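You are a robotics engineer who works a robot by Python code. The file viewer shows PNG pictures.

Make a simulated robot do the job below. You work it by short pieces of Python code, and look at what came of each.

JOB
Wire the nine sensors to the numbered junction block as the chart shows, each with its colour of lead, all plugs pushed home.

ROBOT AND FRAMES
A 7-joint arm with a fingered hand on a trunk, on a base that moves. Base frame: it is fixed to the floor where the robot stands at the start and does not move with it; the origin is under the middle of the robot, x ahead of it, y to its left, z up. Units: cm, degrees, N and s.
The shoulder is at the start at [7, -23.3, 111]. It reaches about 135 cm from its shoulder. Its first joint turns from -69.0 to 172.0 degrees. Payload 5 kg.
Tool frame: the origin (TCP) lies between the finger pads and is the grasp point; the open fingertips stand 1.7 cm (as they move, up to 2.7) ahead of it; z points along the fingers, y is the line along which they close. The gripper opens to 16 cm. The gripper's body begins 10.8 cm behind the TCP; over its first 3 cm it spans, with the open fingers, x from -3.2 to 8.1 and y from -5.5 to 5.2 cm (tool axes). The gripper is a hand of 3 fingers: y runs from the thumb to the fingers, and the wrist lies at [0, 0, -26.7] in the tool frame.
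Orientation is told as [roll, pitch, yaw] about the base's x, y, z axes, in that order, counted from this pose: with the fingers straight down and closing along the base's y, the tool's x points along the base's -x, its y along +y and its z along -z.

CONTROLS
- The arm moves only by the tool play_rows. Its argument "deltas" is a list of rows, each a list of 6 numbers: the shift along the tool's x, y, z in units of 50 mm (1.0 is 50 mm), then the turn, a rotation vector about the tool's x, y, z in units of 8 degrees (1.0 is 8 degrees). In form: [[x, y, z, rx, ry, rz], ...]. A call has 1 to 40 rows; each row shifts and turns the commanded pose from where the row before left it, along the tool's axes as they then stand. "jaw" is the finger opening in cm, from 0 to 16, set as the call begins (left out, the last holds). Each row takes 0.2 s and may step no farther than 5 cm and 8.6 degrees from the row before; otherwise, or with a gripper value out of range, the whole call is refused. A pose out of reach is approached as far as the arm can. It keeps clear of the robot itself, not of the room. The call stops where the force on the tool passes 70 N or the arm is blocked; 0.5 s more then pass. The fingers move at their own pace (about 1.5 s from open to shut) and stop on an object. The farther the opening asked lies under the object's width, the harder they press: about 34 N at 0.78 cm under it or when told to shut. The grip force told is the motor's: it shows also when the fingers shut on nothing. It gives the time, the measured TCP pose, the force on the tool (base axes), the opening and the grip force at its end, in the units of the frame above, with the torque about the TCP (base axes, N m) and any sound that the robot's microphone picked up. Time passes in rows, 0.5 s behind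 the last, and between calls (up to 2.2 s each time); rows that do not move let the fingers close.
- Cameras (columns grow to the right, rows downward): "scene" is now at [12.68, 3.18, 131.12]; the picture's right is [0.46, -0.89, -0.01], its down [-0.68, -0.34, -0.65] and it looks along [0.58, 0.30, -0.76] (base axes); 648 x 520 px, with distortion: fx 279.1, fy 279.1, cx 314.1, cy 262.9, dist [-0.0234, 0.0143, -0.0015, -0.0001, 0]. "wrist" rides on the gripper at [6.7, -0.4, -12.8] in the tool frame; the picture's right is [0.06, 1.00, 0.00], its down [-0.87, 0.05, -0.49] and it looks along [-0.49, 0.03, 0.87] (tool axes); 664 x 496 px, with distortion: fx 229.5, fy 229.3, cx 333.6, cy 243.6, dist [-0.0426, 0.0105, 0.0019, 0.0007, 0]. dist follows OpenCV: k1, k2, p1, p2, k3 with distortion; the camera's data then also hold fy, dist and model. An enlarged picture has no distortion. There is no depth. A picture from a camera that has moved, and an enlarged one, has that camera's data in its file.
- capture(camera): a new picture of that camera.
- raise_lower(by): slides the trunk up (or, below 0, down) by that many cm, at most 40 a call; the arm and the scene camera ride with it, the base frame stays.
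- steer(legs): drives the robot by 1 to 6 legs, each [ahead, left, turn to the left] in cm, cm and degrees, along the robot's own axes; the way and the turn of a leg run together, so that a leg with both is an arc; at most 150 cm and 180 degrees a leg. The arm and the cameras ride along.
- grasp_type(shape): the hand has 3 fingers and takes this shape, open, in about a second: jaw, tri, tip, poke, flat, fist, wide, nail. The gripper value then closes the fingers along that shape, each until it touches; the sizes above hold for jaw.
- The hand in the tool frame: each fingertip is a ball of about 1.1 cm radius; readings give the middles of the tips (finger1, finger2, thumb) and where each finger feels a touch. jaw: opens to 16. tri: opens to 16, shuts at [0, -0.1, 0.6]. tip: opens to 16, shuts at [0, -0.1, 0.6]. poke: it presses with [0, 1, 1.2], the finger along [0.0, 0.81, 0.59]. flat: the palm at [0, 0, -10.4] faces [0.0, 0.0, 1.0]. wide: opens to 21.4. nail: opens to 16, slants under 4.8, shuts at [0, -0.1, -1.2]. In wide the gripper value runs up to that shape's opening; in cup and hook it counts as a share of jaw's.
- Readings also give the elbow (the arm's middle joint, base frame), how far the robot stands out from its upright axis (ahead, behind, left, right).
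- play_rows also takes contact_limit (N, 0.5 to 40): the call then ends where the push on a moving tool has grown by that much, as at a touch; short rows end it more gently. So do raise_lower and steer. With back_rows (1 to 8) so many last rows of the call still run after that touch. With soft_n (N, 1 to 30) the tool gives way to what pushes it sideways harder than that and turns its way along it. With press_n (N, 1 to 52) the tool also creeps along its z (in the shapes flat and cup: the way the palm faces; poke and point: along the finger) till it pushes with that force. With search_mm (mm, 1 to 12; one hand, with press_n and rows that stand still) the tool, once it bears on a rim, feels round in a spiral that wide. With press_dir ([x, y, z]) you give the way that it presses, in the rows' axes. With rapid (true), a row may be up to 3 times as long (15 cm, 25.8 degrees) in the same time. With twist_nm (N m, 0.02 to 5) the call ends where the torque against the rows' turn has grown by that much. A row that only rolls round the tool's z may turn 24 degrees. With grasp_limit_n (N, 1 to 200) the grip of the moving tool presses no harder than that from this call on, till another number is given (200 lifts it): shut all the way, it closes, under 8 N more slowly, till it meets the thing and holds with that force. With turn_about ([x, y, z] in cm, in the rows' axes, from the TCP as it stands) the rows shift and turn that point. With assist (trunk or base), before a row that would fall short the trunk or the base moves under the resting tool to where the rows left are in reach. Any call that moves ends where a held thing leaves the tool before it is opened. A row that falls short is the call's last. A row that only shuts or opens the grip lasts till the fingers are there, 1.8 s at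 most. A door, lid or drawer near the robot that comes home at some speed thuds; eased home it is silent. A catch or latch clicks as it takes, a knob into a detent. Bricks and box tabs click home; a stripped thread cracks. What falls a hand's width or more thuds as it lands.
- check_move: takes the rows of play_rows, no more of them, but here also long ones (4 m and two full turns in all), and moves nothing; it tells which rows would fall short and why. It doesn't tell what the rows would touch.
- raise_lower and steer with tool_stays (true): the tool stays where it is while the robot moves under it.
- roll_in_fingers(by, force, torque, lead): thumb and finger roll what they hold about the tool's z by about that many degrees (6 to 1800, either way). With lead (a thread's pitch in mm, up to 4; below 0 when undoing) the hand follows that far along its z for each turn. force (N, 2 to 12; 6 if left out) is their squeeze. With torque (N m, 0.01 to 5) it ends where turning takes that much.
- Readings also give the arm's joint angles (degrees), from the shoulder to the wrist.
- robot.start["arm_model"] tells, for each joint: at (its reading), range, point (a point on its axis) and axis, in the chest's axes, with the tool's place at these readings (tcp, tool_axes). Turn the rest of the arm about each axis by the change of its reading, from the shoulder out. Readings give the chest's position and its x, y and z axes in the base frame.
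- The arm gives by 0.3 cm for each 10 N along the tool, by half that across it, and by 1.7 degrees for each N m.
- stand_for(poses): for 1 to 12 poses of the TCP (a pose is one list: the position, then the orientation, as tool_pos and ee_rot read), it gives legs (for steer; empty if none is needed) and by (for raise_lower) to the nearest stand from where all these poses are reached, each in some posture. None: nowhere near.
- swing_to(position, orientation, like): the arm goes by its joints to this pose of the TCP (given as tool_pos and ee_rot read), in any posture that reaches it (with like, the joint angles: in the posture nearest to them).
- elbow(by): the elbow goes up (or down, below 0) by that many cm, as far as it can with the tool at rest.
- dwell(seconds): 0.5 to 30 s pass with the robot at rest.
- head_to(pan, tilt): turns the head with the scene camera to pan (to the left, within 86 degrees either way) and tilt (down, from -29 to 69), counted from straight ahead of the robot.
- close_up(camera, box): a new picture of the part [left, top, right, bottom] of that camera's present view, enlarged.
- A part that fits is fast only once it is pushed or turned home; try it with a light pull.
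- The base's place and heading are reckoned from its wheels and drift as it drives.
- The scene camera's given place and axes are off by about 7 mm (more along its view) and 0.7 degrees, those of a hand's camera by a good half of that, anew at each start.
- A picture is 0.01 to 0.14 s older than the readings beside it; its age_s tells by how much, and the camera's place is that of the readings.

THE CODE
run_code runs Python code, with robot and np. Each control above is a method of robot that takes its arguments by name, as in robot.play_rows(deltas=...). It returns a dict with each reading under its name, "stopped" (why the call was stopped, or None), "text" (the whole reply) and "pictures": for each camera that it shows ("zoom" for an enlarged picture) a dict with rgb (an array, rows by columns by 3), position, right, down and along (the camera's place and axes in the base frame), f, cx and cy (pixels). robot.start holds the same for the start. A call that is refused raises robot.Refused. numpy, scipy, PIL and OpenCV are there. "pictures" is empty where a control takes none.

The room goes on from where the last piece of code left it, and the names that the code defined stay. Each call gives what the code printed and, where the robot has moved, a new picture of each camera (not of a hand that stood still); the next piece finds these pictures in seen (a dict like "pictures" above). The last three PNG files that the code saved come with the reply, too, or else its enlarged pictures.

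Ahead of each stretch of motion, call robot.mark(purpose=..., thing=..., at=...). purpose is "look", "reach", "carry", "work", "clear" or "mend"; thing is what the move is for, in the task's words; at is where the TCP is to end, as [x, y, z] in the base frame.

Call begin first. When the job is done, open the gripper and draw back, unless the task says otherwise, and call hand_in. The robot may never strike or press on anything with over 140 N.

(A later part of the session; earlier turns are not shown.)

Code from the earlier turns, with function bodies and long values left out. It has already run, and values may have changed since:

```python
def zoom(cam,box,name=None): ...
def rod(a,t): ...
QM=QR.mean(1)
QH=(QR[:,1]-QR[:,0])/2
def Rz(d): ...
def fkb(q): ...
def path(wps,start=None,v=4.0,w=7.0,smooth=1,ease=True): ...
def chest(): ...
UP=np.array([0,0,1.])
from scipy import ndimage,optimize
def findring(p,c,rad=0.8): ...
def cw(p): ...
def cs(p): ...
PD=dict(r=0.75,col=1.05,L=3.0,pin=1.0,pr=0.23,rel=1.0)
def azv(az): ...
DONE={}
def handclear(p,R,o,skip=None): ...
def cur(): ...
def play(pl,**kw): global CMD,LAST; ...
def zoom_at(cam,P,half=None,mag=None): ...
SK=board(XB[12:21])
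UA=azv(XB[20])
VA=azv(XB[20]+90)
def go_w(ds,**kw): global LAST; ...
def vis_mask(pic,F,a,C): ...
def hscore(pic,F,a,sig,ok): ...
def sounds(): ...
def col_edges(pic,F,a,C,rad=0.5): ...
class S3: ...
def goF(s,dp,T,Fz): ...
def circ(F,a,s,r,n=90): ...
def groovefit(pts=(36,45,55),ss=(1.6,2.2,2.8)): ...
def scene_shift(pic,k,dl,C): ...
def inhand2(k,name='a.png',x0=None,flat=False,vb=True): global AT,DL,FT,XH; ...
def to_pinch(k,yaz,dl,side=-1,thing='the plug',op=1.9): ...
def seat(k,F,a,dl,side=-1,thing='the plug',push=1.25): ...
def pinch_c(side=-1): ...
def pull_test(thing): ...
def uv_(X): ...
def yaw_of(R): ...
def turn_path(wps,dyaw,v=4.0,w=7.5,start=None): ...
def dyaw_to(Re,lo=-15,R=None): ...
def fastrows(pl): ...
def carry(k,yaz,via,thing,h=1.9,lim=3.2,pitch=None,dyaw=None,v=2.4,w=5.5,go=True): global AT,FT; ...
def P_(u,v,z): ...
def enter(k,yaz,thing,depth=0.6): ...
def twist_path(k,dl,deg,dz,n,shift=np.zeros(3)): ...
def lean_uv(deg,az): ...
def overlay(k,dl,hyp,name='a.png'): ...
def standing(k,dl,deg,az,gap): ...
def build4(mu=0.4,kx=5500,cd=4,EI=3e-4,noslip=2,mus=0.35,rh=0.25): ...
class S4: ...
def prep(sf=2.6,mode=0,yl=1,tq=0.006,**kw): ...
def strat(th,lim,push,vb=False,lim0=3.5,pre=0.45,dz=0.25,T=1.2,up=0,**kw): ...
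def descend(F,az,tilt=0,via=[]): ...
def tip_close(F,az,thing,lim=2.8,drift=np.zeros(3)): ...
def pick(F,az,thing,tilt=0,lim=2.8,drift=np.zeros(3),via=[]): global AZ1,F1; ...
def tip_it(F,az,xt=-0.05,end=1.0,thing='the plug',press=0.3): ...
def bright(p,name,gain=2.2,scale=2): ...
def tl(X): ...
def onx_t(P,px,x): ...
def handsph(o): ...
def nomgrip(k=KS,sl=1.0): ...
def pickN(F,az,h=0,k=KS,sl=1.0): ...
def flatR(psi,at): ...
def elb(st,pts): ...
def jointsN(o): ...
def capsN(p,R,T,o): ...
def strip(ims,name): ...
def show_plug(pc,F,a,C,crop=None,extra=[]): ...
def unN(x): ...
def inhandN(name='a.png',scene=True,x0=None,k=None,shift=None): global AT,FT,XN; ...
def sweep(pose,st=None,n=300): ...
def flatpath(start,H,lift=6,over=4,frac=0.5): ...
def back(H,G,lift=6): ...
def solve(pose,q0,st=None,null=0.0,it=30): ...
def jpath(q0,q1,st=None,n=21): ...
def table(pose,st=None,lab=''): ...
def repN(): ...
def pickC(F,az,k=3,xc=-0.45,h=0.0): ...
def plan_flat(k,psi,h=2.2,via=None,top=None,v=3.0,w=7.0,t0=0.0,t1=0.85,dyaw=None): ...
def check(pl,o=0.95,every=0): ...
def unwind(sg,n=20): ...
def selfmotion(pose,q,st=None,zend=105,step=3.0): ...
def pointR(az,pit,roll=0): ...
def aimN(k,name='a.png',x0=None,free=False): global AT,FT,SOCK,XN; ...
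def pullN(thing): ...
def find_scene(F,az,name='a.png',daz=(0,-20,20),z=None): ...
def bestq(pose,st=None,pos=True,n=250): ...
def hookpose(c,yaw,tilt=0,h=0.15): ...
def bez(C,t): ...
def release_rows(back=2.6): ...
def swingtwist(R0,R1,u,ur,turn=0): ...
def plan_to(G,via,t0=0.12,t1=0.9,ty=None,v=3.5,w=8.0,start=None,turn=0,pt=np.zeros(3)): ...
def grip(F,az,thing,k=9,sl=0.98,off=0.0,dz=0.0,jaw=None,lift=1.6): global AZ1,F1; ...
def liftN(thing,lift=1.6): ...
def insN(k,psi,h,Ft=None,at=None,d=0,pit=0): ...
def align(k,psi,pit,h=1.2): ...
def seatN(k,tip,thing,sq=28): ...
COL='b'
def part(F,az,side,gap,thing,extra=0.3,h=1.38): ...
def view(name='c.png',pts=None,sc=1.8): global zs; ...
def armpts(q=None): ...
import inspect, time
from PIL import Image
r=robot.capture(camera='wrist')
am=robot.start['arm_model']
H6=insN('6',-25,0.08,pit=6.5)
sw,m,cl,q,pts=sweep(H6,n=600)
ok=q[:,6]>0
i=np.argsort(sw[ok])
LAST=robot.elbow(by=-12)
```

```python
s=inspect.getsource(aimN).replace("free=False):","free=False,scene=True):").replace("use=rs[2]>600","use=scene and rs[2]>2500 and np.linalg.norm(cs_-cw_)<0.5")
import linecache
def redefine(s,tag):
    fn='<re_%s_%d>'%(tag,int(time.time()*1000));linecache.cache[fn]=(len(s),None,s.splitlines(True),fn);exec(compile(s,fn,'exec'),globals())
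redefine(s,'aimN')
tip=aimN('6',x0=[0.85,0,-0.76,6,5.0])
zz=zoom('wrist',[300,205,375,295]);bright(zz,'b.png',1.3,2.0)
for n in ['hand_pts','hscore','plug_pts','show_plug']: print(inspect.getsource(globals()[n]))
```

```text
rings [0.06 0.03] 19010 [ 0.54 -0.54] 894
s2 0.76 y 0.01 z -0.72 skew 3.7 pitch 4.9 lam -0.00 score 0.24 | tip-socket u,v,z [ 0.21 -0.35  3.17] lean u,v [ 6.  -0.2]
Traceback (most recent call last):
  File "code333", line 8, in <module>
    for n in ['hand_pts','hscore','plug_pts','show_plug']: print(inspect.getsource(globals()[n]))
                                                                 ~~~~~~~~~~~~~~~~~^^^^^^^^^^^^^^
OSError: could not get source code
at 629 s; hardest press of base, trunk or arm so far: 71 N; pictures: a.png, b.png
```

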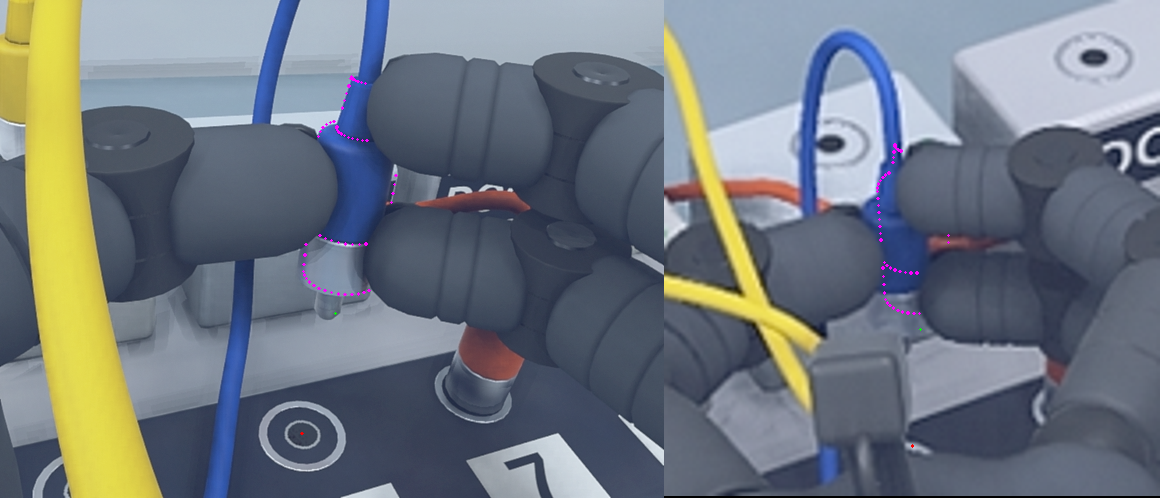

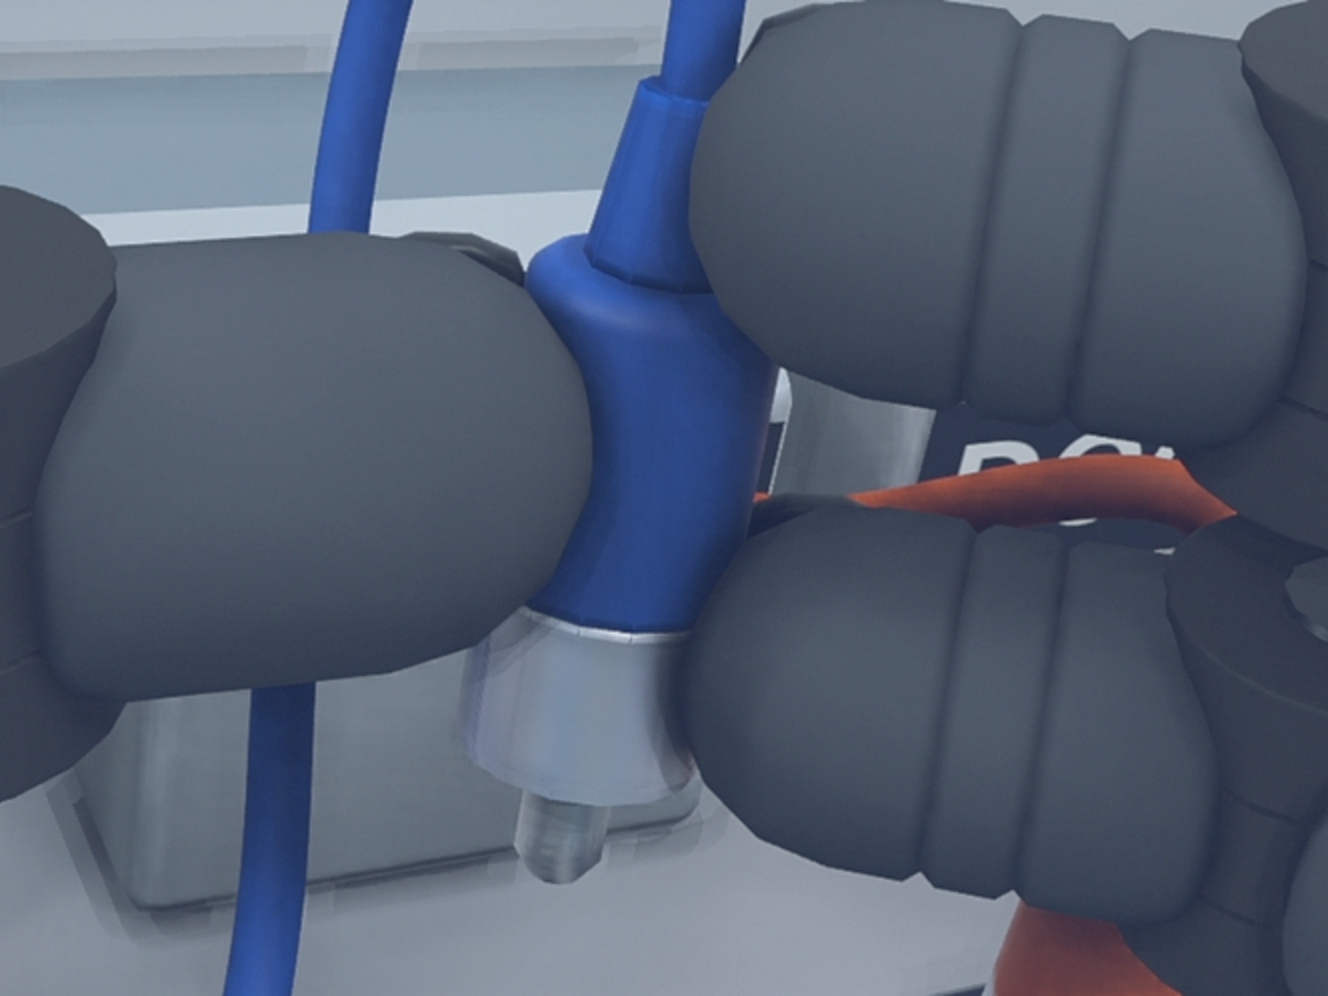

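```python
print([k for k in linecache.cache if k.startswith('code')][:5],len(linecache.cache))
import dis
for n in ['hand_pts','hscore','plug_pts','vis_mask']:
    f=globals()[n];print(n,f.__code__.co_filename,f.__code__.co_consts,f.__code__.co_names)
for sk in (7,10):
    tip=aimN('6',x0=[0.8,0,-0.76,sk,5.0],name='c.png')
```

```text
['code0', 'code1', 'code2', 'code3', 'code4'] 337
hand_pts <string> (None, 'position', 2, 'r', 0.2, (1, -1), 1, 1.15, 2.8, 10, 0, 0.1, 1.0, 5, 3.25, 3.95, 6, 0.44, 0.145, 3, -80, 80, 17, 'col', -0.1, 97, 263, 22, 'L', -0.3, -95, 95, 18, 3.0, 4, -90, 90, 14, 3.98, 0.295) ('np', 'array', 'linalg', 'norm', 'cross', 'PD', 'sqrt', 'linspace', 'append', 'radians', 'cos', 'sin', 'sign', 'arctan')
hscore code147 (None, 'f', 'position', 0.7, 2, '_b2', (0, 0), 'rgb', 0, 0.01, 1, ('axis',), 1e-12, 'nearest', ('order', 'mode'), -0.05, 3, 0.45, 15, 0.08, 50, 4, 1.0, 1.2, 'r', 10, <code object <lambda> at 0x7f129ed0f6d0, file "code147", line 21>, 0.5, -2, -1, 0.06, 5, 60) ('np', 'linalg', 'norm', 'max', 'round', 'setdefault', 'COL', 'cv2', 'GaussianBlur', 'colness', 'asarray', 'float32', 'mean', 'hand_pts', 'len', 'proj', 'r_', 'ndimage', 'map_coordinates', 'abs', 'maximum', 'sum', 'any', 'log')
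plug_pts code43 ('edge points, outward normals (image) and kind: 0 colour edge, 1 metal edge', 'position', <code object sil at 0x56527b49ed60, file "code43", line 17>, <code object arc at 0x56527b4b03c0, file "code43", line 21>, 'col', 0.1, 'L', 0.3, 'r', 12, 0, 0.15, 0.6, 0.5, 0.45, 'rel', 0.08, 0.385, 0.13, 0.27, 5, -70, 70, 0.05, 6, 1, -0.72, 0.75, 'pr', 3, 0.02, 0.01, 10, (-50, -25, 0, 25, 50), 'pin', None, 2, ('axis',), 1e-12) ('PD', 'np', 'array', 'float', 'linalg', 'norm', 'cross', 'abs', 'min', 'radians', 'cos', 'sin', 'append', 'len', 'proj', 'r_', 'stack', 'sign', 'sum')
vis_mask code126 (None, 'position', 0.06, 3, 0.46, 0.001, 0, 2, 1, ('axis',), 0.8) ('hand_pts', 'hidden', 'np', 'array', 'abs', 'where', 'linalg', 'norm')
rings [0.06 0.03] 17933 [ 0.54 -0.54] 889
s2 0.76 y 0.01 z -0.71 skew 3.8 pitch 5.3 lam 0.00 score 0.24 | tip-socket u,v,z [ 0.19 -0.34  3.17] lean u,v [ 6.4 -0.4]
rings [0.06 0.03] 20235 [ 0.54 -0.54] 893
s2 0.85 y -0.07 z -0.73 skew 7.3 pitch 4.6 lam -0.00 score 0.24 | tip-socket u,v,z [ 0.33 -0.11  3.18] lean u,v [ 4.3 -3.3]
at 629 s; hardest press of base, trunk or arm so far: 71 N; pictures: c.png
```

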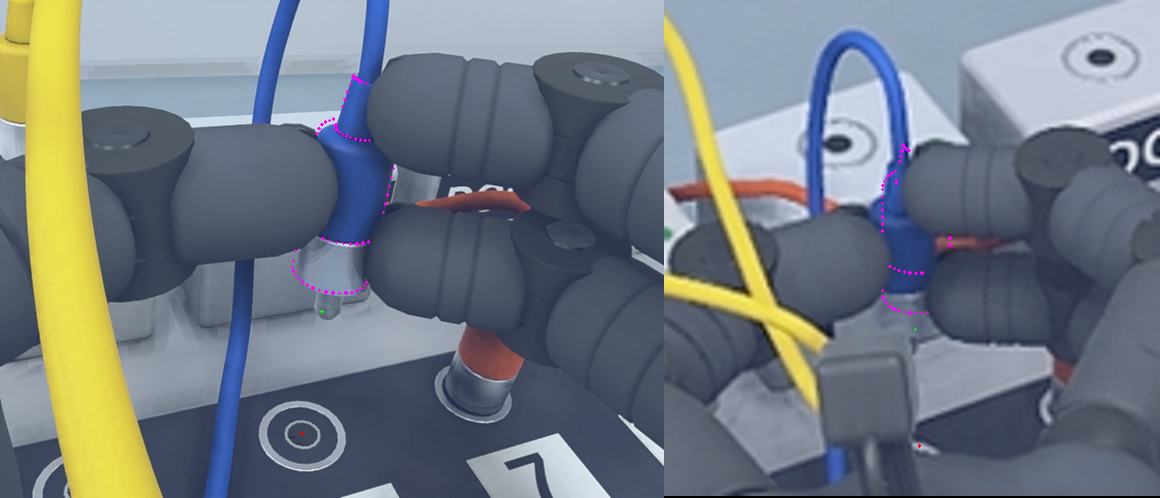

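```python
XN=np.array([0.8,-0.03,-0.72,5.5,4.9,0]);FT,AT=unN(XN)
def j5info(q,st=None):
    if st is None: cp,ca=chest()
    else: ca=Rz(st[2]);cp=np.array([st[0],st[1],110.9+st[3]])+ca@[0.8,-0.8,0]
    p_,R_,pts,axs=fkb(np.array(q,float)[None]);pts=pts[0]@ca.T+cp;axs=axs[0]@ca.T
    t5=np.degrees(np.arccos(abs(axs[4,2])));t6=np.degrees(np.arccos(abs(axs[5,2])))
    return pts[4].round(1),round(float(t5)),pts[5].round(1),round(float(t6))
print(j5info([21,41,-48,63,53,-25,138]))
print(j5info(LAST['joint angles']))
for pit in (5,7,9):
    H=insN('6',-25,0.08,d=SOCK-SK['6'],pit=pit);q,e=solve(H,LAST['joint angles']);print(pit,q.round(0),j5info(q),handclear(*H,0.8))
    for psi in (-20,):
        H=insN('6',psi,0.08,d=SOCK-SK['6'],pit=pit);q,e=solve(H,LAST['joint angles']);print('  ',psi,q.round(0),j5info(q),handclear(*H,0.8))
```

```text
(array([16.5, 47.8, 90.4]), 58, array([25.6, 48.3, 92.6]), 35)
(array([16.5, 52.1, 94.1]), 19, array([25.5, 49.4, 94.4]), 71)
5 [ 12.  17.   3.  63.  29.   3. 105.] (array([16.7, 52.3, 90.2]), 20, array([25.6, 49.3, 89.7]), 70) {'table': 0.72, 'wall': 23.68, 'sens': 3.93, 'block': 0.01, 'chart': 23.59, 'plugs': 0.57}
   -20 [ 11.  19.   3.  64.  25.   4. 107.] (array([15.9, 49.5, 90.4]), 23, array([25. , 47.1, 89.7]), 68) {'table': 0.72, 'wall': 24.04, 'sens': 4.29, 'block': 0.01, 'chart': 23.28, 'plugs': 0.21}
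7 [ 12.  17.   3.  65.  28.   0. 104.] (array([16.8, 52.1, 91. ]), 20, array([25.7, 49.3, 90.6]), 70) {'table': 1.62, 'wall': 23.59, 'sens': 3.84, 'block': 0.03, 'chart': 23.56, 'plugs': 0.5}
   -20 [ 10.  20.   3.  66.  24.   1. 107.] (array([16. , 49.3, 91.2]), 22, array([25.1, 47.1, 90.6]), 68) {'table': 1.62, 'wall': 23.95, 'sens': 4.2, 'block': 0.03, 'chart': 23.27, 'plugs': 0.14}
9 [ 12.  18.   4.  66.  28.  -3. 104.] (array([16.9, 51.9, 91.8]), 20, array([25.9, 49.2, 91.5]), 71) {'table': 2.52, 'wall': 23.5, 'sens': 3.75, 'block': 0.04, 'chart': 23.54, 'plugs': 0.43}
   -20 [ 10.  20.   3.  67.  23.  -2. 106.] (array([16.1, 49. , 91.9]), 22, array([25.3, 47.1, 91.5]), 68) {'table': 2.52, 'wall': 23.86, 'sens': 4.11, 'block': 0.04, 'chart': 23.26, 'plugs': 0.06}
at 629 s; hardest press of base, trunk or arm so far: 71 N; pictures: none, as the robot has not moved
```

```python
LAST=robot.elbow(by=-2.5);print(sounds(),LAST['joint angles'],LAST['elbow'],j5info(LAST['joint angles']))
H=align('6',-25,6.0,h=1.35)
q,e=solve(insN('6',-25,0.08,d=SOCK-SK['6'],pit=6),LAST['joint angles']);print('seat',q.round(0),j5info(q))
if j5info(q)[0][2]>=90.9:
    robot.mark(purpose='carry',thing='blue plug to port 6',at=list(map(float,H[0])))
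    pl=path([H],v=0.8,w=3);play(pl,contact_limit=6)
    print(j5info(LAST['joint angles']))
    tip=aimN('6');zz=zoom('wrist',[290,205,385,305]);bright(zz,'b.png',1.3,1.5)
```

```text
['hardest press of base, trunk or arm so far: 71 N'] [11.5, 12.9, 12.4, 71.0, 22.1, 0.3, 94.7] [-25.62, 49.71, 101.75] (array([16.6, 52.1, 94.5]), 11, array([25.5, 49.2, 94.4]), 79)
seat [13. 12. 13. 65. 22.  5. 96.] (array([16.8, 52.3, 91.1]), 13, array([25.7, 49.3, 90.2]), 78)
t 632.8 stop None pos [51.   41.35 91.08] err [-0.06  0.22  0.15] ang 0.4 F [-0.2, -0.1, 0.1] open 0.59 grip 14.8 q [11.7, 12.2, 12.7, 68.5, 21.9, 2.2, 95.4] elb [-25.65, 50.51, 101.58]
    torque: [0.02, 0.01, 0.0] | fingertips: [[1.49, 1.13, -1.2], [-1.49, 1.34, -1.24], [0.03, -1.53, -1.42]] | touch: [[1.23, 0.33, -0.25], [-1.49, 0.46, -0.99], [-0.31, -0.74, -0.67]] | joints allow a turn about the tool's z of: [180.0, -360.0] | hardest press of base, trunk or arm so far: 71 N
(array([16.2, 52.4, 92.6]), 12, array([25.2, 49.5, 92.1]), 79)
rings [0.14 0.19] 10196 [ 0.15 -0.45] 363
s2 0.83 y -0.05 z -0.70 skew 6.1 pitch 5.6 lam 0.00 score 0.26 | tip-socket u,v,z [-0.15  0.13  0.55] lean u,v [ 6.  -3.3]
at 633 s; hardest press of base, trunk or arm so far: 71 N; pictures: scene, wrist, a.png, b.png
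```

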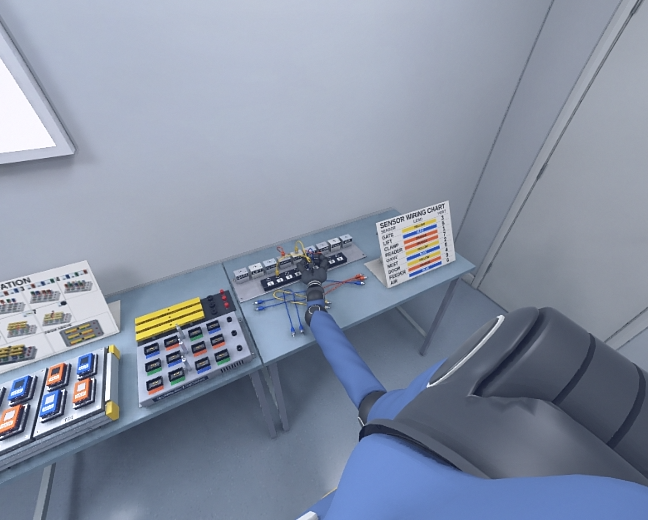

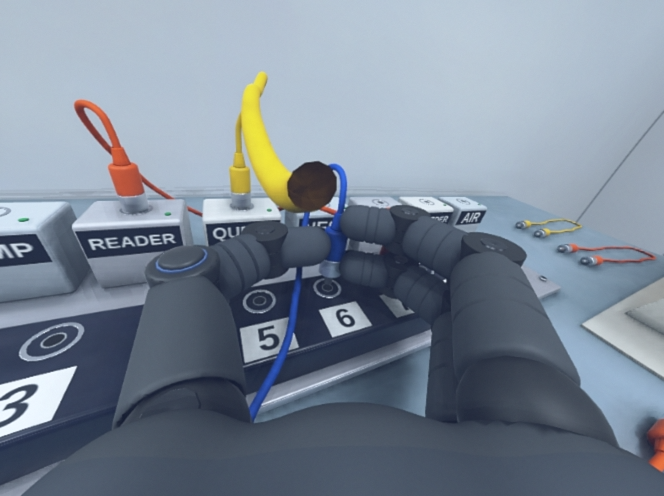

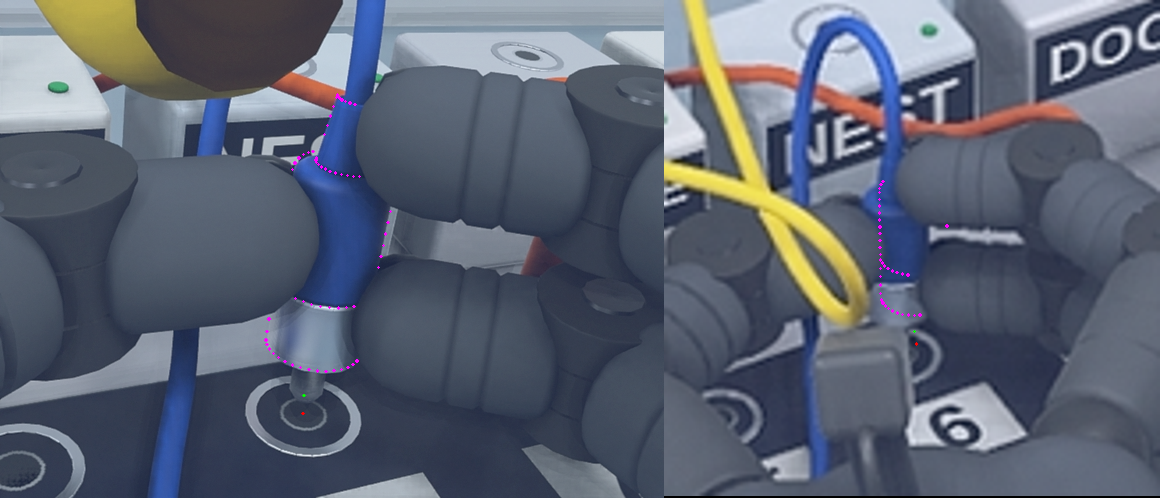

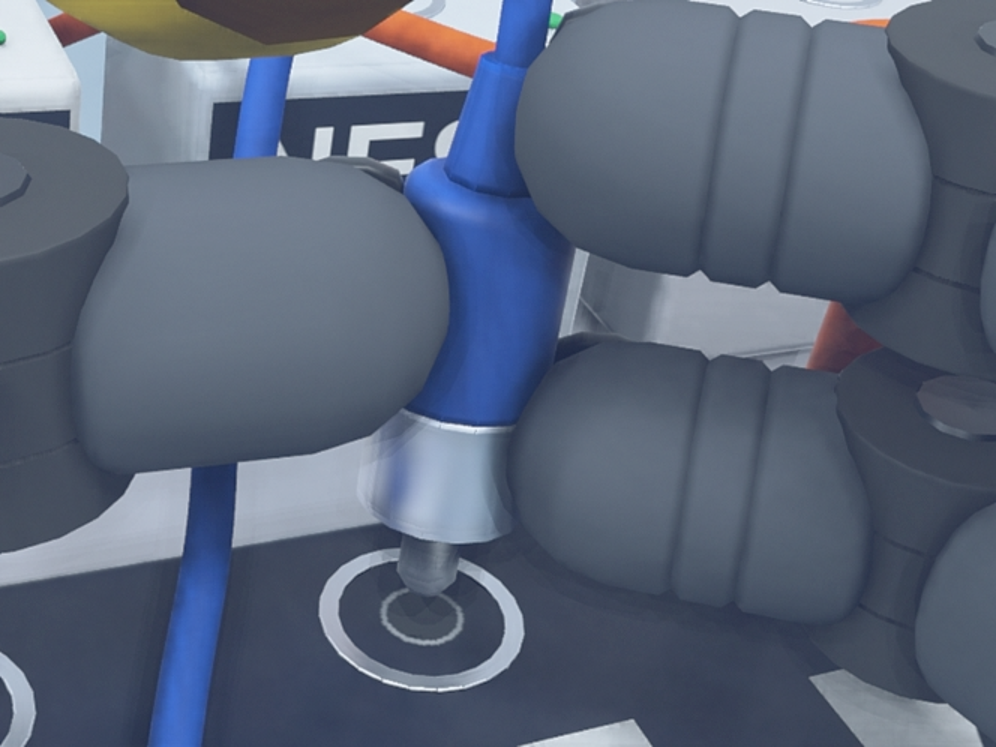

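```python
ok=seatN('6',tip+np.array([0,0,0])-azv(7-25+90)*0.02,'blue plug into port 6');print(ok,sounds(),j5info(LAST['joint angles']))
```

```text
started: depth 0.27 [-0.22, -0.2, 7.79] stopped in row 7: the force on the tool changed by as much as was asked; the commanded pose now lies on the row's line, as far along as the tool got [[0.86, 0.43, -0.26], [-1.43, 0.59, -0.89], [-0.16, -0.78, -0.84]]
False ['hardest press of base, trunk or arm so far: 71 N', "stopped in row 7: the force on the tool changed by as much as was asked; the commanded pose now lies on the row's line, as far along as the tool got"] (array([16.3, 52.3, 92.1]), 12, array([25.3, 49.3, 91.4]), 79)
at 635 s; hardest press of base, trunk or arm so far: 71 N; pictures: scene, wrist, b.png
```

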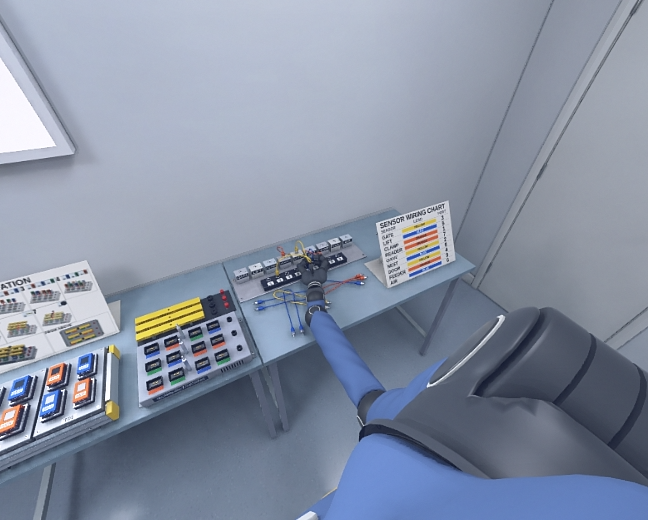

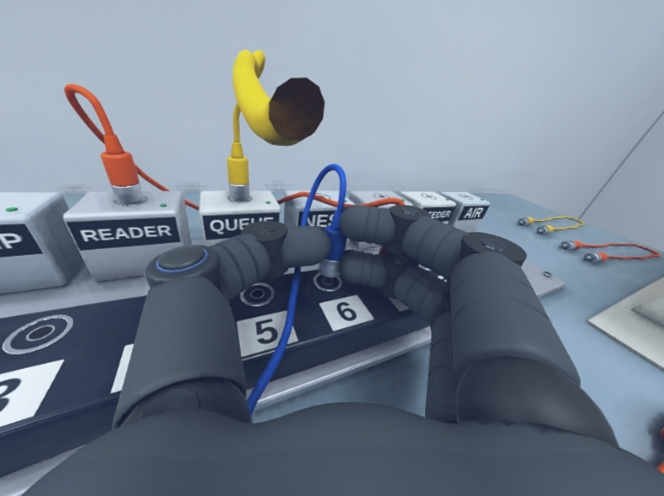

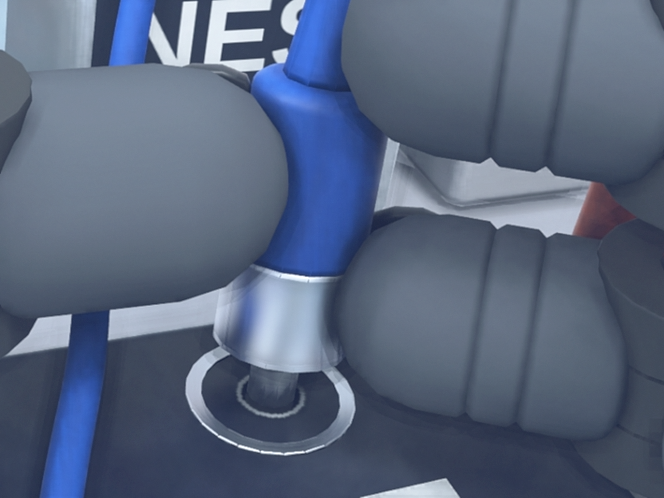

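```python
def pushN(k,dep,thing,sq=28,upr=0.08,extra=0.38):
    p,R=cur();a=R@AT;z0=p[2];up_=a*[1,1,0]*2.0;n=0.87-dep+extra
    robot.mark(purpose='work',thing=thing,at=list(map(float,p-UP*(0.87-dep))))
    go_w([0*UP]+[-UP*n/5+up_*upr]*5+[0*UP]*2,grasp_limit_n=sq,contact_limit=15);sn=sounds()
    print('pushed: depth %.2f'%(dep+z0-cur()[0][2]),LAST.get('mean force',LAST['ft_force']),LAST['stopped'],sn,LAST.get('touch'))
    zz=zoom('wrist',[283,215,393,298]);bright(zz,'b.png',1.2,1.0)
    if not any('snap' in s_ or 'click' in s_ for s_ in sn): return False
    f=pullN(thing);zz=zoom('wrist',[283,215,393,298]);bright(zz,'b.png',1.2,1.0)
    if f<-1.8: DONE[k]=COL;return True
    return False
ok=pushN('6',0.27,'blue plug into port 6',upr=0.12);print(ok,sounds(),j5info(LAST['joint angles']))
```

```text
pushed: depth 0.28 [-2.4, -0.3, 3.0] stopped in row 7: the force on the tool changed by as much as was asked; the commanded pose now lies on the row's line, as far along as the tool got ['hardest press of base, trunk or arm so far: 71 N', "stopped in row 7: the force on the tool changed by as much as was asked; the commanded pose now lies on the row's line, as far along as the tool got"] [[0.92, 0.45, -0.26], [-1.45, 0.52, -0.81], [-0.25, -0.73, -0.65]]
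False ['hardest press of base, trunk or arm so far: 71 N', "stopped in row 7: the force on the tool changed by as much as was asked; the commanded pose now lies on the row's line, as far along as the tool got"] (array([16.3, 52.5, 92.1]), 12, array([25.3, 49.6, 91.4]), 79)
at 637 s; hardest press of base, trunk or arm so far: 71 N; pictures: scene, wrist, b.png
```

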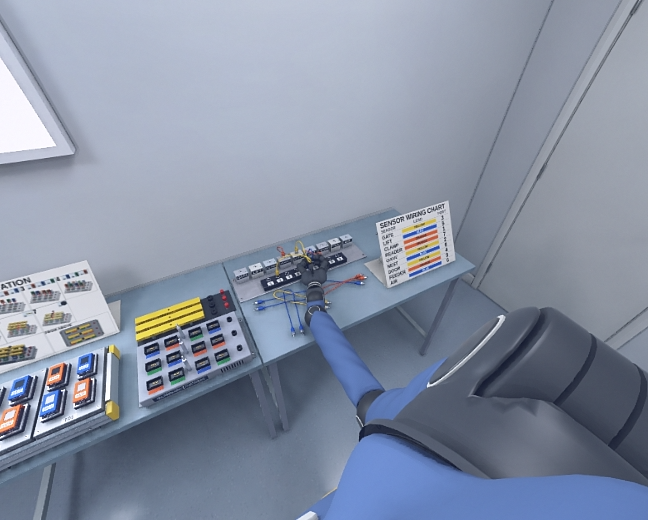

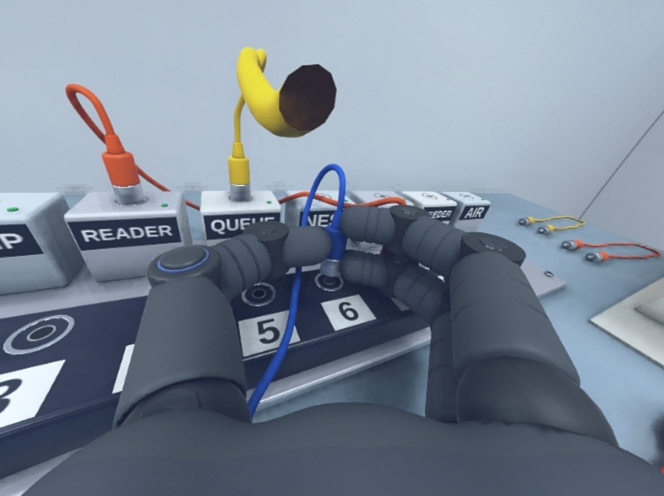

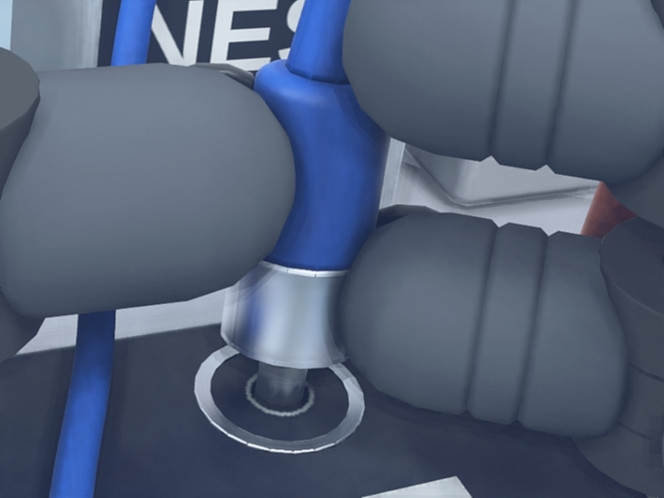

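```python
zz=zoom('wrist',[312,262,350,298]);bright(zz,'b.png',1.8,1.5)
zs=zoom_at('scene',[SK['6']+UP*2,SK['6']],mag=14);bright(zs,'c.png',1.6,1.5)
tip=aimN('6')
print(LAST['torque'],LAST['ft_force'],LAST['opening'],LAST['grip_force'],LAST['fingertips'])
print(handclear(*cur(),0.8))
```

```text
rings [-0.12  0.08] 4455 [0.37 0.38] 416
s2 0.70 y -0.11 z -0.75 skew 7.0 pitch 4.9 lam 0.00 score 0.22 | tip-socket u,v,z [ 0.15  0.11 -0.12] lean u,v [ 4.9 -3.9]
[0.01, 0.07, -0.04] [-2.4, -0.3, 3.0] 0.41 27.9 [[1.49, 1.13, -1.2], [-1.49, 1.34, -1.24], [0.03, -1.53, -1.42]]
{'table': 1.8, 'wall': 23.71, 'sens': 3.96, 'block': 0.62, 'chart': 23.4, 'plugs': 0.59}
at 637 s; hardest press of base, trunk or arm so far: 71 N; pictures: b.png, c.png, a.png
```

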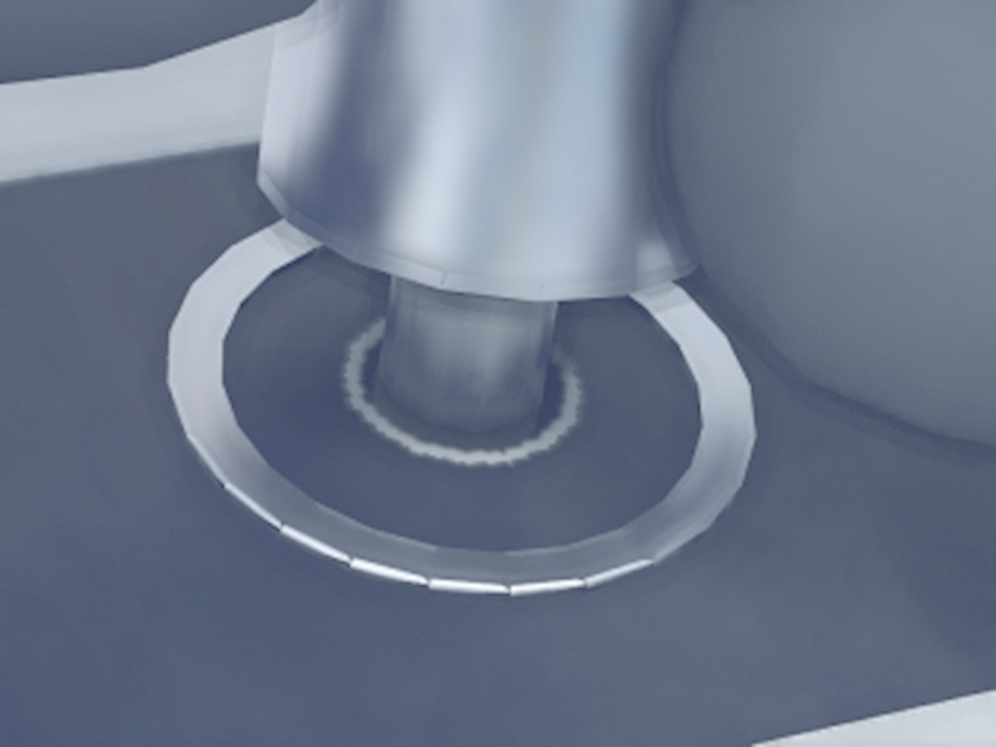

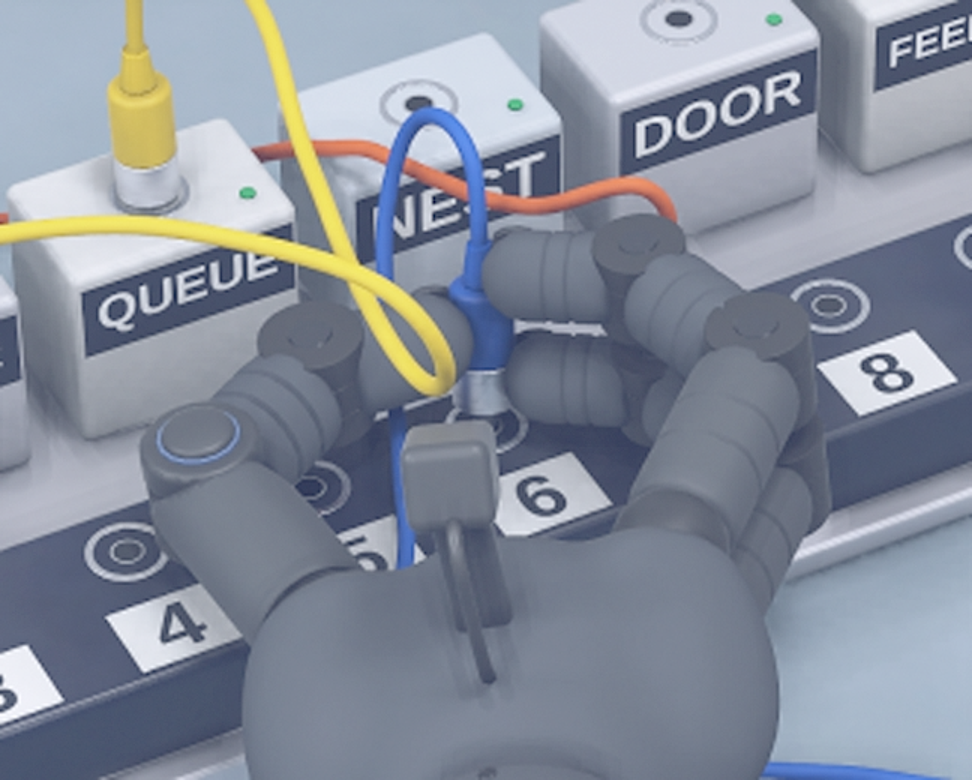

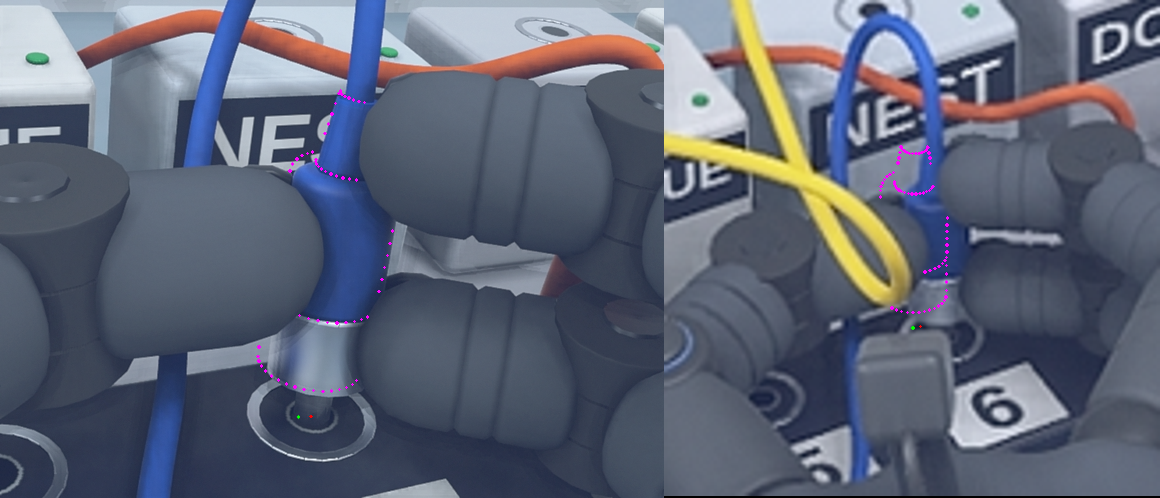

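```python
XN=np.array([0.72,-0.03,-0.74,5.0,4.9,0]);FT,AT=unN(XN)
p,R=cur();tipw=p+R@(FT+AT*0.95);a=R@AT;print('tip',tipw,'lean',np.degrees([-a@UA,-a@VA]).round(1))
ax=azv(97-25)
pl=[(p,R)]
for t in (0.25,0.5,0.75,1.0):
    Q_=rod(ax,np.radians(-3.6*t));pl.append((tipw+Q_@(p-tipw)-azv(7-25)*0.08*min(1,2*t),Q_@R))
a2=pl[-1][1]@AT;print('lean after',np.degrees([-a2@UA,-a2@VA]).round(1))
for dz in (0,0.4):
    q,e=solve((pl[-1][0]-UP*dz,pl[-1][1]),LAST['joint angles']);print(j5info(q),handclear(pl[-1][0]-UP*dz,pl[-1][1],0.8))
```

```text
tip [49.98 41.49 87.2 ] lean [ 5.7 -2.1]
lean after [ 2.5 -0.6]
(array([16.5, 52.4, 90.3]), 14, array([25.3, 49.3, 89.2]), 78) {'table': 0.19, 'wall': 23.93, 'sens': 4.18, 'block': 0.48, 'chart': 23.45, 'plugs': 0.79}
(array([16.5, 52.4, 90. ]), 14, array([25.3, 49.3, 88.8]), 78) {'table': -0.21, 'wall': 23.93, 'sens': 4.18, 'block': 0.08, 'chart': 23.56, 'plugs': 0.78}
at 637 s; hardest press of base, trunk or arm so far: 71 N; pictures: none, as the robot has not moved
```

```python
p0,R=cur();b=-azv(7-25)
robot.mark(purpose='work',thing='blue plug into port 6',at=list(map(float,p0+b*0.3-UP*0.3)))
go_w([0*UP]+[b*0.04]*7+[0*UP]*3,grasp_limit_n=16,press_n=5,press_dir=list(map(float,R.T@-UP)))
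print('moved',cur()[0]-p0,LAST.get('mean force'),LAST['ft_force'],LAST['torque'],sounds(),LAST['touch'],j5info(LAST['joint angles']))
zz=zoom('wrist',[283,215,393,298]);bright(zz,'b.png',1.4,1.5)
```

```text
moved [-0.21  0.04  0.18] [0.96, -0.63, 4.97] [0.4, -1.2, 6.4] [0.01, 0.04, -0.02] ['hardest press of base, trunk or arm so far: 71 N'] [[0.91, 0.45, -0.2], [-1.47, 0.52, -0.87], [-0.31, -0.84, -0.52]] (array([16.1, 52.5, 92. ]), 12, array([25. , 49.5, 91.2]), 79)
at 640 s; hardest press of base, trunk or arm so far: 71 N; pictures: scene, wrist, b.png
```

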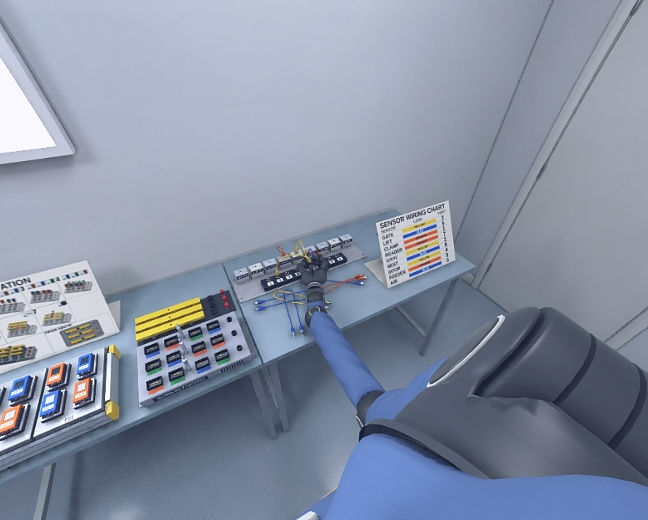

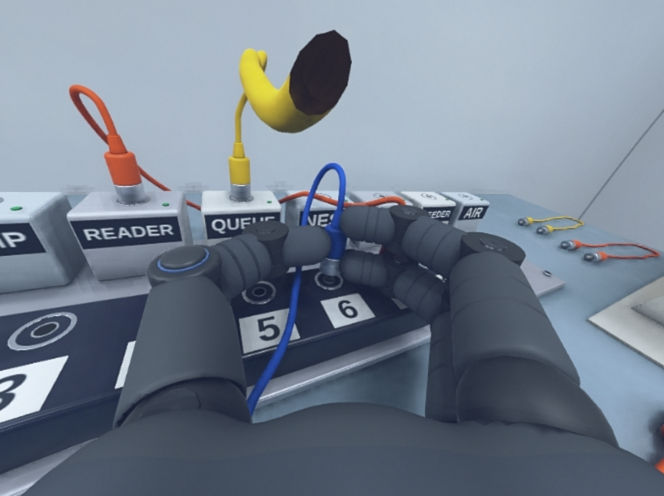

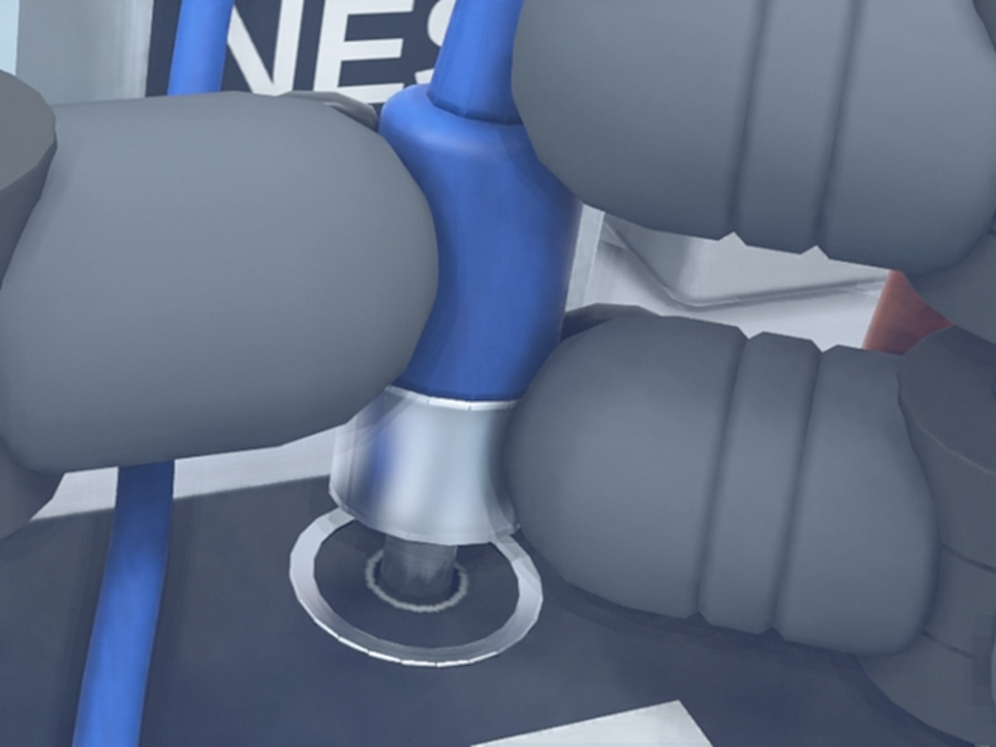

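```python
print(PD)
def leanfit(k,name='a.png',g0=(0.5,0.85),vb=True):
    p,R=cur();T=np.array(LAST['fingertips']);C=capsN(p,R,T,max(LAST['opening'],0.8))
    pc=cw(zoom_at('wrist',[SK[k]-UP*0.8,SK[k]+UP*4.6],mag=6));c,u,sc=findring(pc,SK[k],0.5)[:3]
    zt=R[:,2]*[1,1,0];zt/=np.linalg.norm(zt);lt=np.cross(UP,zt)
    def world(x):
        e=UP+zt*np.tan(np.radians(x[0]))+lt*np.tan(np.radians(x[1]));e/=np.linalg.norm(e);return c+e*x[2]+lt*x[3],-e
    s_=np.array([16,16,1,1.]);res=[]
    for g in g0:
      for l0 in (-2,3,8):
        x=np.array([l0,0,g,0.])
        for sig in (0.1,0.05,0.03):
            ok=vis_mask(pc,*world(x),C);f=lambda y:-hscore(pc,*world(x+y*s_),sig,ok)+2*(x[3]+y[3])**2
            so=optimize.minimize(f,np.zeros(4),method='Nelder-Mead',options=dict(initial_simplex=np.vstack([np.zeros(4),np.eye(4)*sig]),xatol=3e-3,fatol=1e-4,maxfev=250));x=x+so.x*s_
        res.append((-so.fun,x))
    res.sort(key=lambda r:-r[0])
    if vb:
        for r in res[:4]: print('score %.3f lean away %.1f left %.1f gap %.2f dl %.2f'%(r[0],*r[1]))
    x=res[0][1];F,a=world(x);Ft=R.T@(F-p);at=R.T@a;e=-at
    cc=Ft+e*(-Ft[0]/e[0]);s2=(np.array([-1.5,1.4,-1.2])-Ft)@e
    xn=np.array([s2,cc[1],cc[2],np.degrees(np.arctan2(e[1],e[0])),np.degrees(np.arctan2(e[2],e[0])),0]);print('ring',(c-SK[k]).round(2),int(sc),'in hand',xn.round(2))
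    strip([show_plug(pc,F,a,C,extra=[c])],name);return x,xn,c
x,xn,c6=leanfit('6')
```

```text
{'r': 0.745, 'col': 1.08, 'L': 3.0, 'pin': 0.95, 'pr': 0.22, 'rel': 1.0}
score 0.324 lean away 12.3 left -0.0 gap 0.70 dl 0.02
score 0.324 lean away 12.3 left -0.1 gap 0.70 dl 0.02
score 0.324 lean away 12.3 left -0.0 gap 0.70 dl 0.02
score 0.323 lean away 12.2 left -0.0 gap 0.71 dl 0.02
ring [0.03 0.   0.  ] 11123 in hand [ 0.85 -0.03 -0.12  5.59 11.34  0.  ]
at 640 s; hardest press of base, trunk or arm so far: 71 N; pictures: a.png
```

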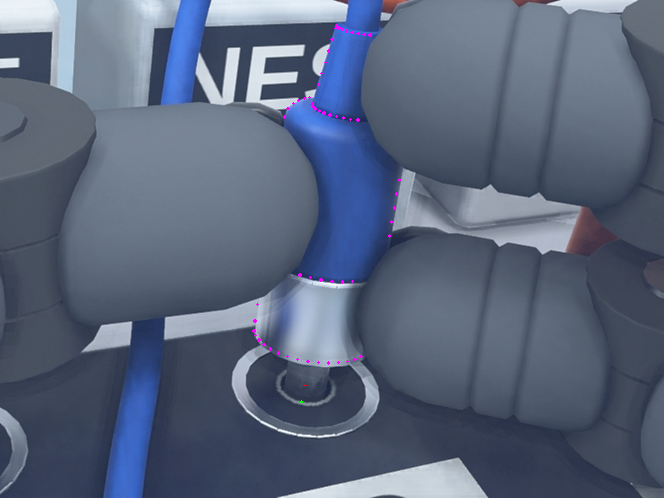

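```python
p,R=cur();T=np.array(LAST['fingertips']);C=capsN(p,R,T,0.8)
ps=cs(zoom_at('scene',[SK['6']-UP*0.8,SK['6']+UP*4.6],mag=16))
zt=R[:,2]*[1,1,0];zt/=np.linalg.norm(zt);lt=np.cross(UP,zt);rs_,ds_=np.array(ps['right']),np.array(ps['down'])
out=[]
for l in (0,4,8,12,16,20):
    e=UP+zt*np.tan(np.radians(l));e/=np.linalg.norm(e);best=None
    F0=c6+e*0.72
    ok=vis_mask(ps,F0,-e,C)
    for x0 in ([0,0],[-0.25,0.2],[-0.25,-0.2],[0,0.3]):
        x=np.array(x0,float)
        for sig in (0.15,0.07,0.04):
            so=optimize.minimize(lambda y:-hscore(ps,F0+rs_*y[0]+ds_*y[1],-e,sig,ok),x,method='Nelder-Mead',options=dict(initial_simplex=x+np.vstack([np.zeros(2),np.eye(2)*sig]),xatol=3e-3,fatol=1e-4));x=so.x
        if best is None or so.fun<best[0]: best=(so.fun,x)
    print(l,round(-best[0],3),best[1].round(2));out.append((l,F0+rs_*best[1][0]+ds_*best[1][1],-e))
strip([show_plug(ps,F,a,C,crop=120) for l,F,a in out[1:4]],'a.png')
bright(ps,'b.png',1.3,1.5)
```

```text
0 0.135 [-0.07 -0.11]
4 0.156 [-0.02 -0.08]
8 0.181 [0.01 0.03]
12 0.193 [0.02 0.11]
16 0.194 [0.04 0.21]
20 0.196 [0.05 0.29]
at 640 s; hardest press of base, trunk or arm so far: 71 N; pictures: a.png, b.png
```

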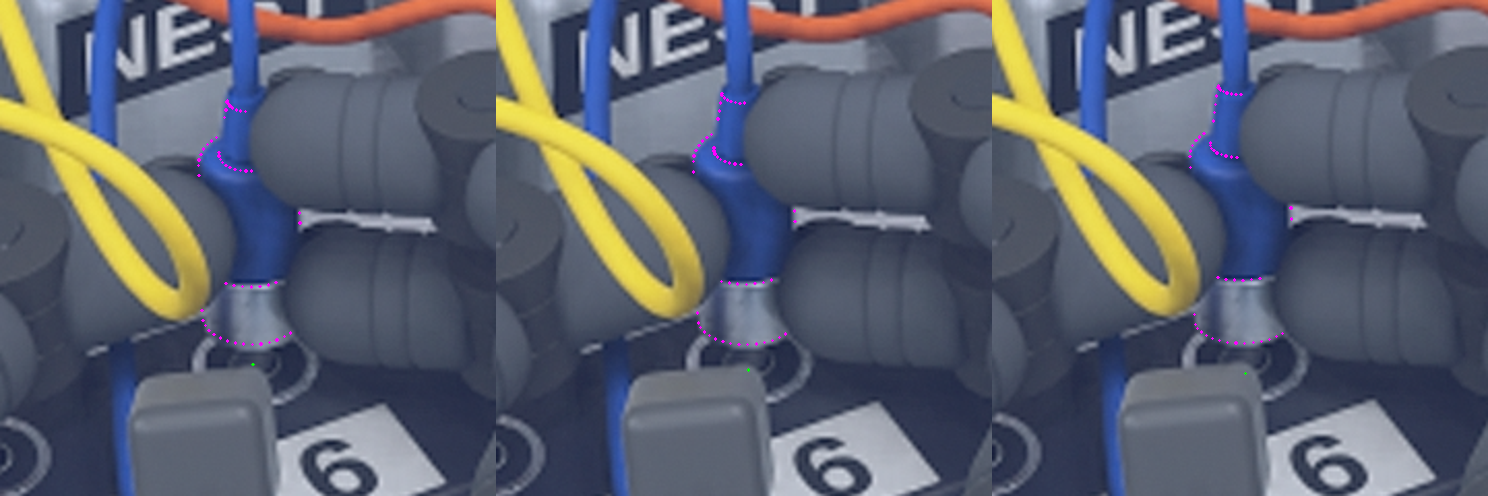

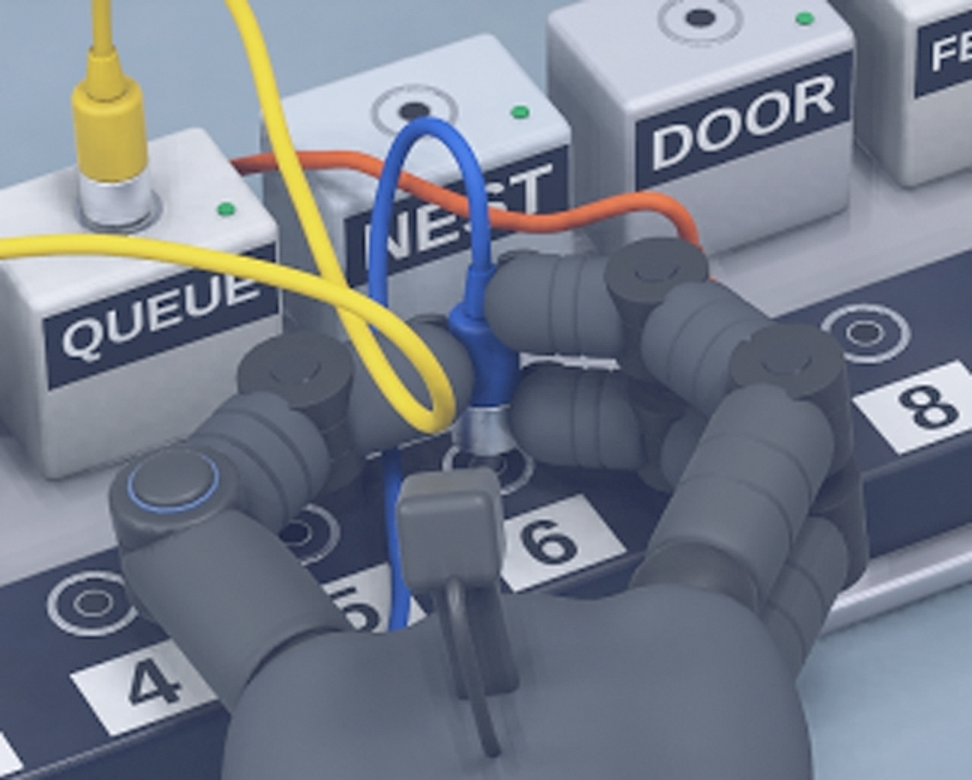

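```python
p0,R=cur()
robot.mark(purpose='work',thing='blue plug into port 6',at=list(map(float,p0+b*0.3-UP*0.2)))
go_w([b*0.045]*7+[0*UP]*2,press_n=5,press_dir=list(map(float,R.T@-UP)))
print('moved',cur()[0]-p0,LAST.get('mean force'),LAST['ft_force'],LAST['opening'],LAST['fingertips'],sounds(),LAST['touch'],j5info(LAST['joint angles']))
x,xn,c6=leanfit('6',g0=(0.6,))
```

```text
moved [-0.08  0.2  -0.16] [1.36, -0.82, 5.24] [1.3, -0.8, 5.0] 0.32 [[1.49, 1.13, -1.2], [-1.47, 1.29, -1.11], [-0.01, -1.51, -1.4]] ['hardest press of base, trunk or arm so far: 71 N'] [[1.02, 0.48, -0.18], [-1.32, 0.55, -0.75], [-0.17, -0.66, -0.48]] (array([16. , 52.6, 92. ]), 12, array([24.9, 49.6, 91.3]), 79)
score 0.340 lean away 10.0 left 0.1 gap 0.60 dl 0.00
score 0.340 lean away 10.0 left 0.1 gap 0.60 dl 0.00
score 0.340 lean away 10.0 left 0.1 gap 0.60 dl 0.00
ring [0.03 0.17 0.  ] 7460 in hand [ 0.81 -0.02 -0.19  5.4   9.07  0.  ]
at 642 s; hardest press of base, trunk or arm so far: 71 N; pictures: scene, wrist, a.png
```

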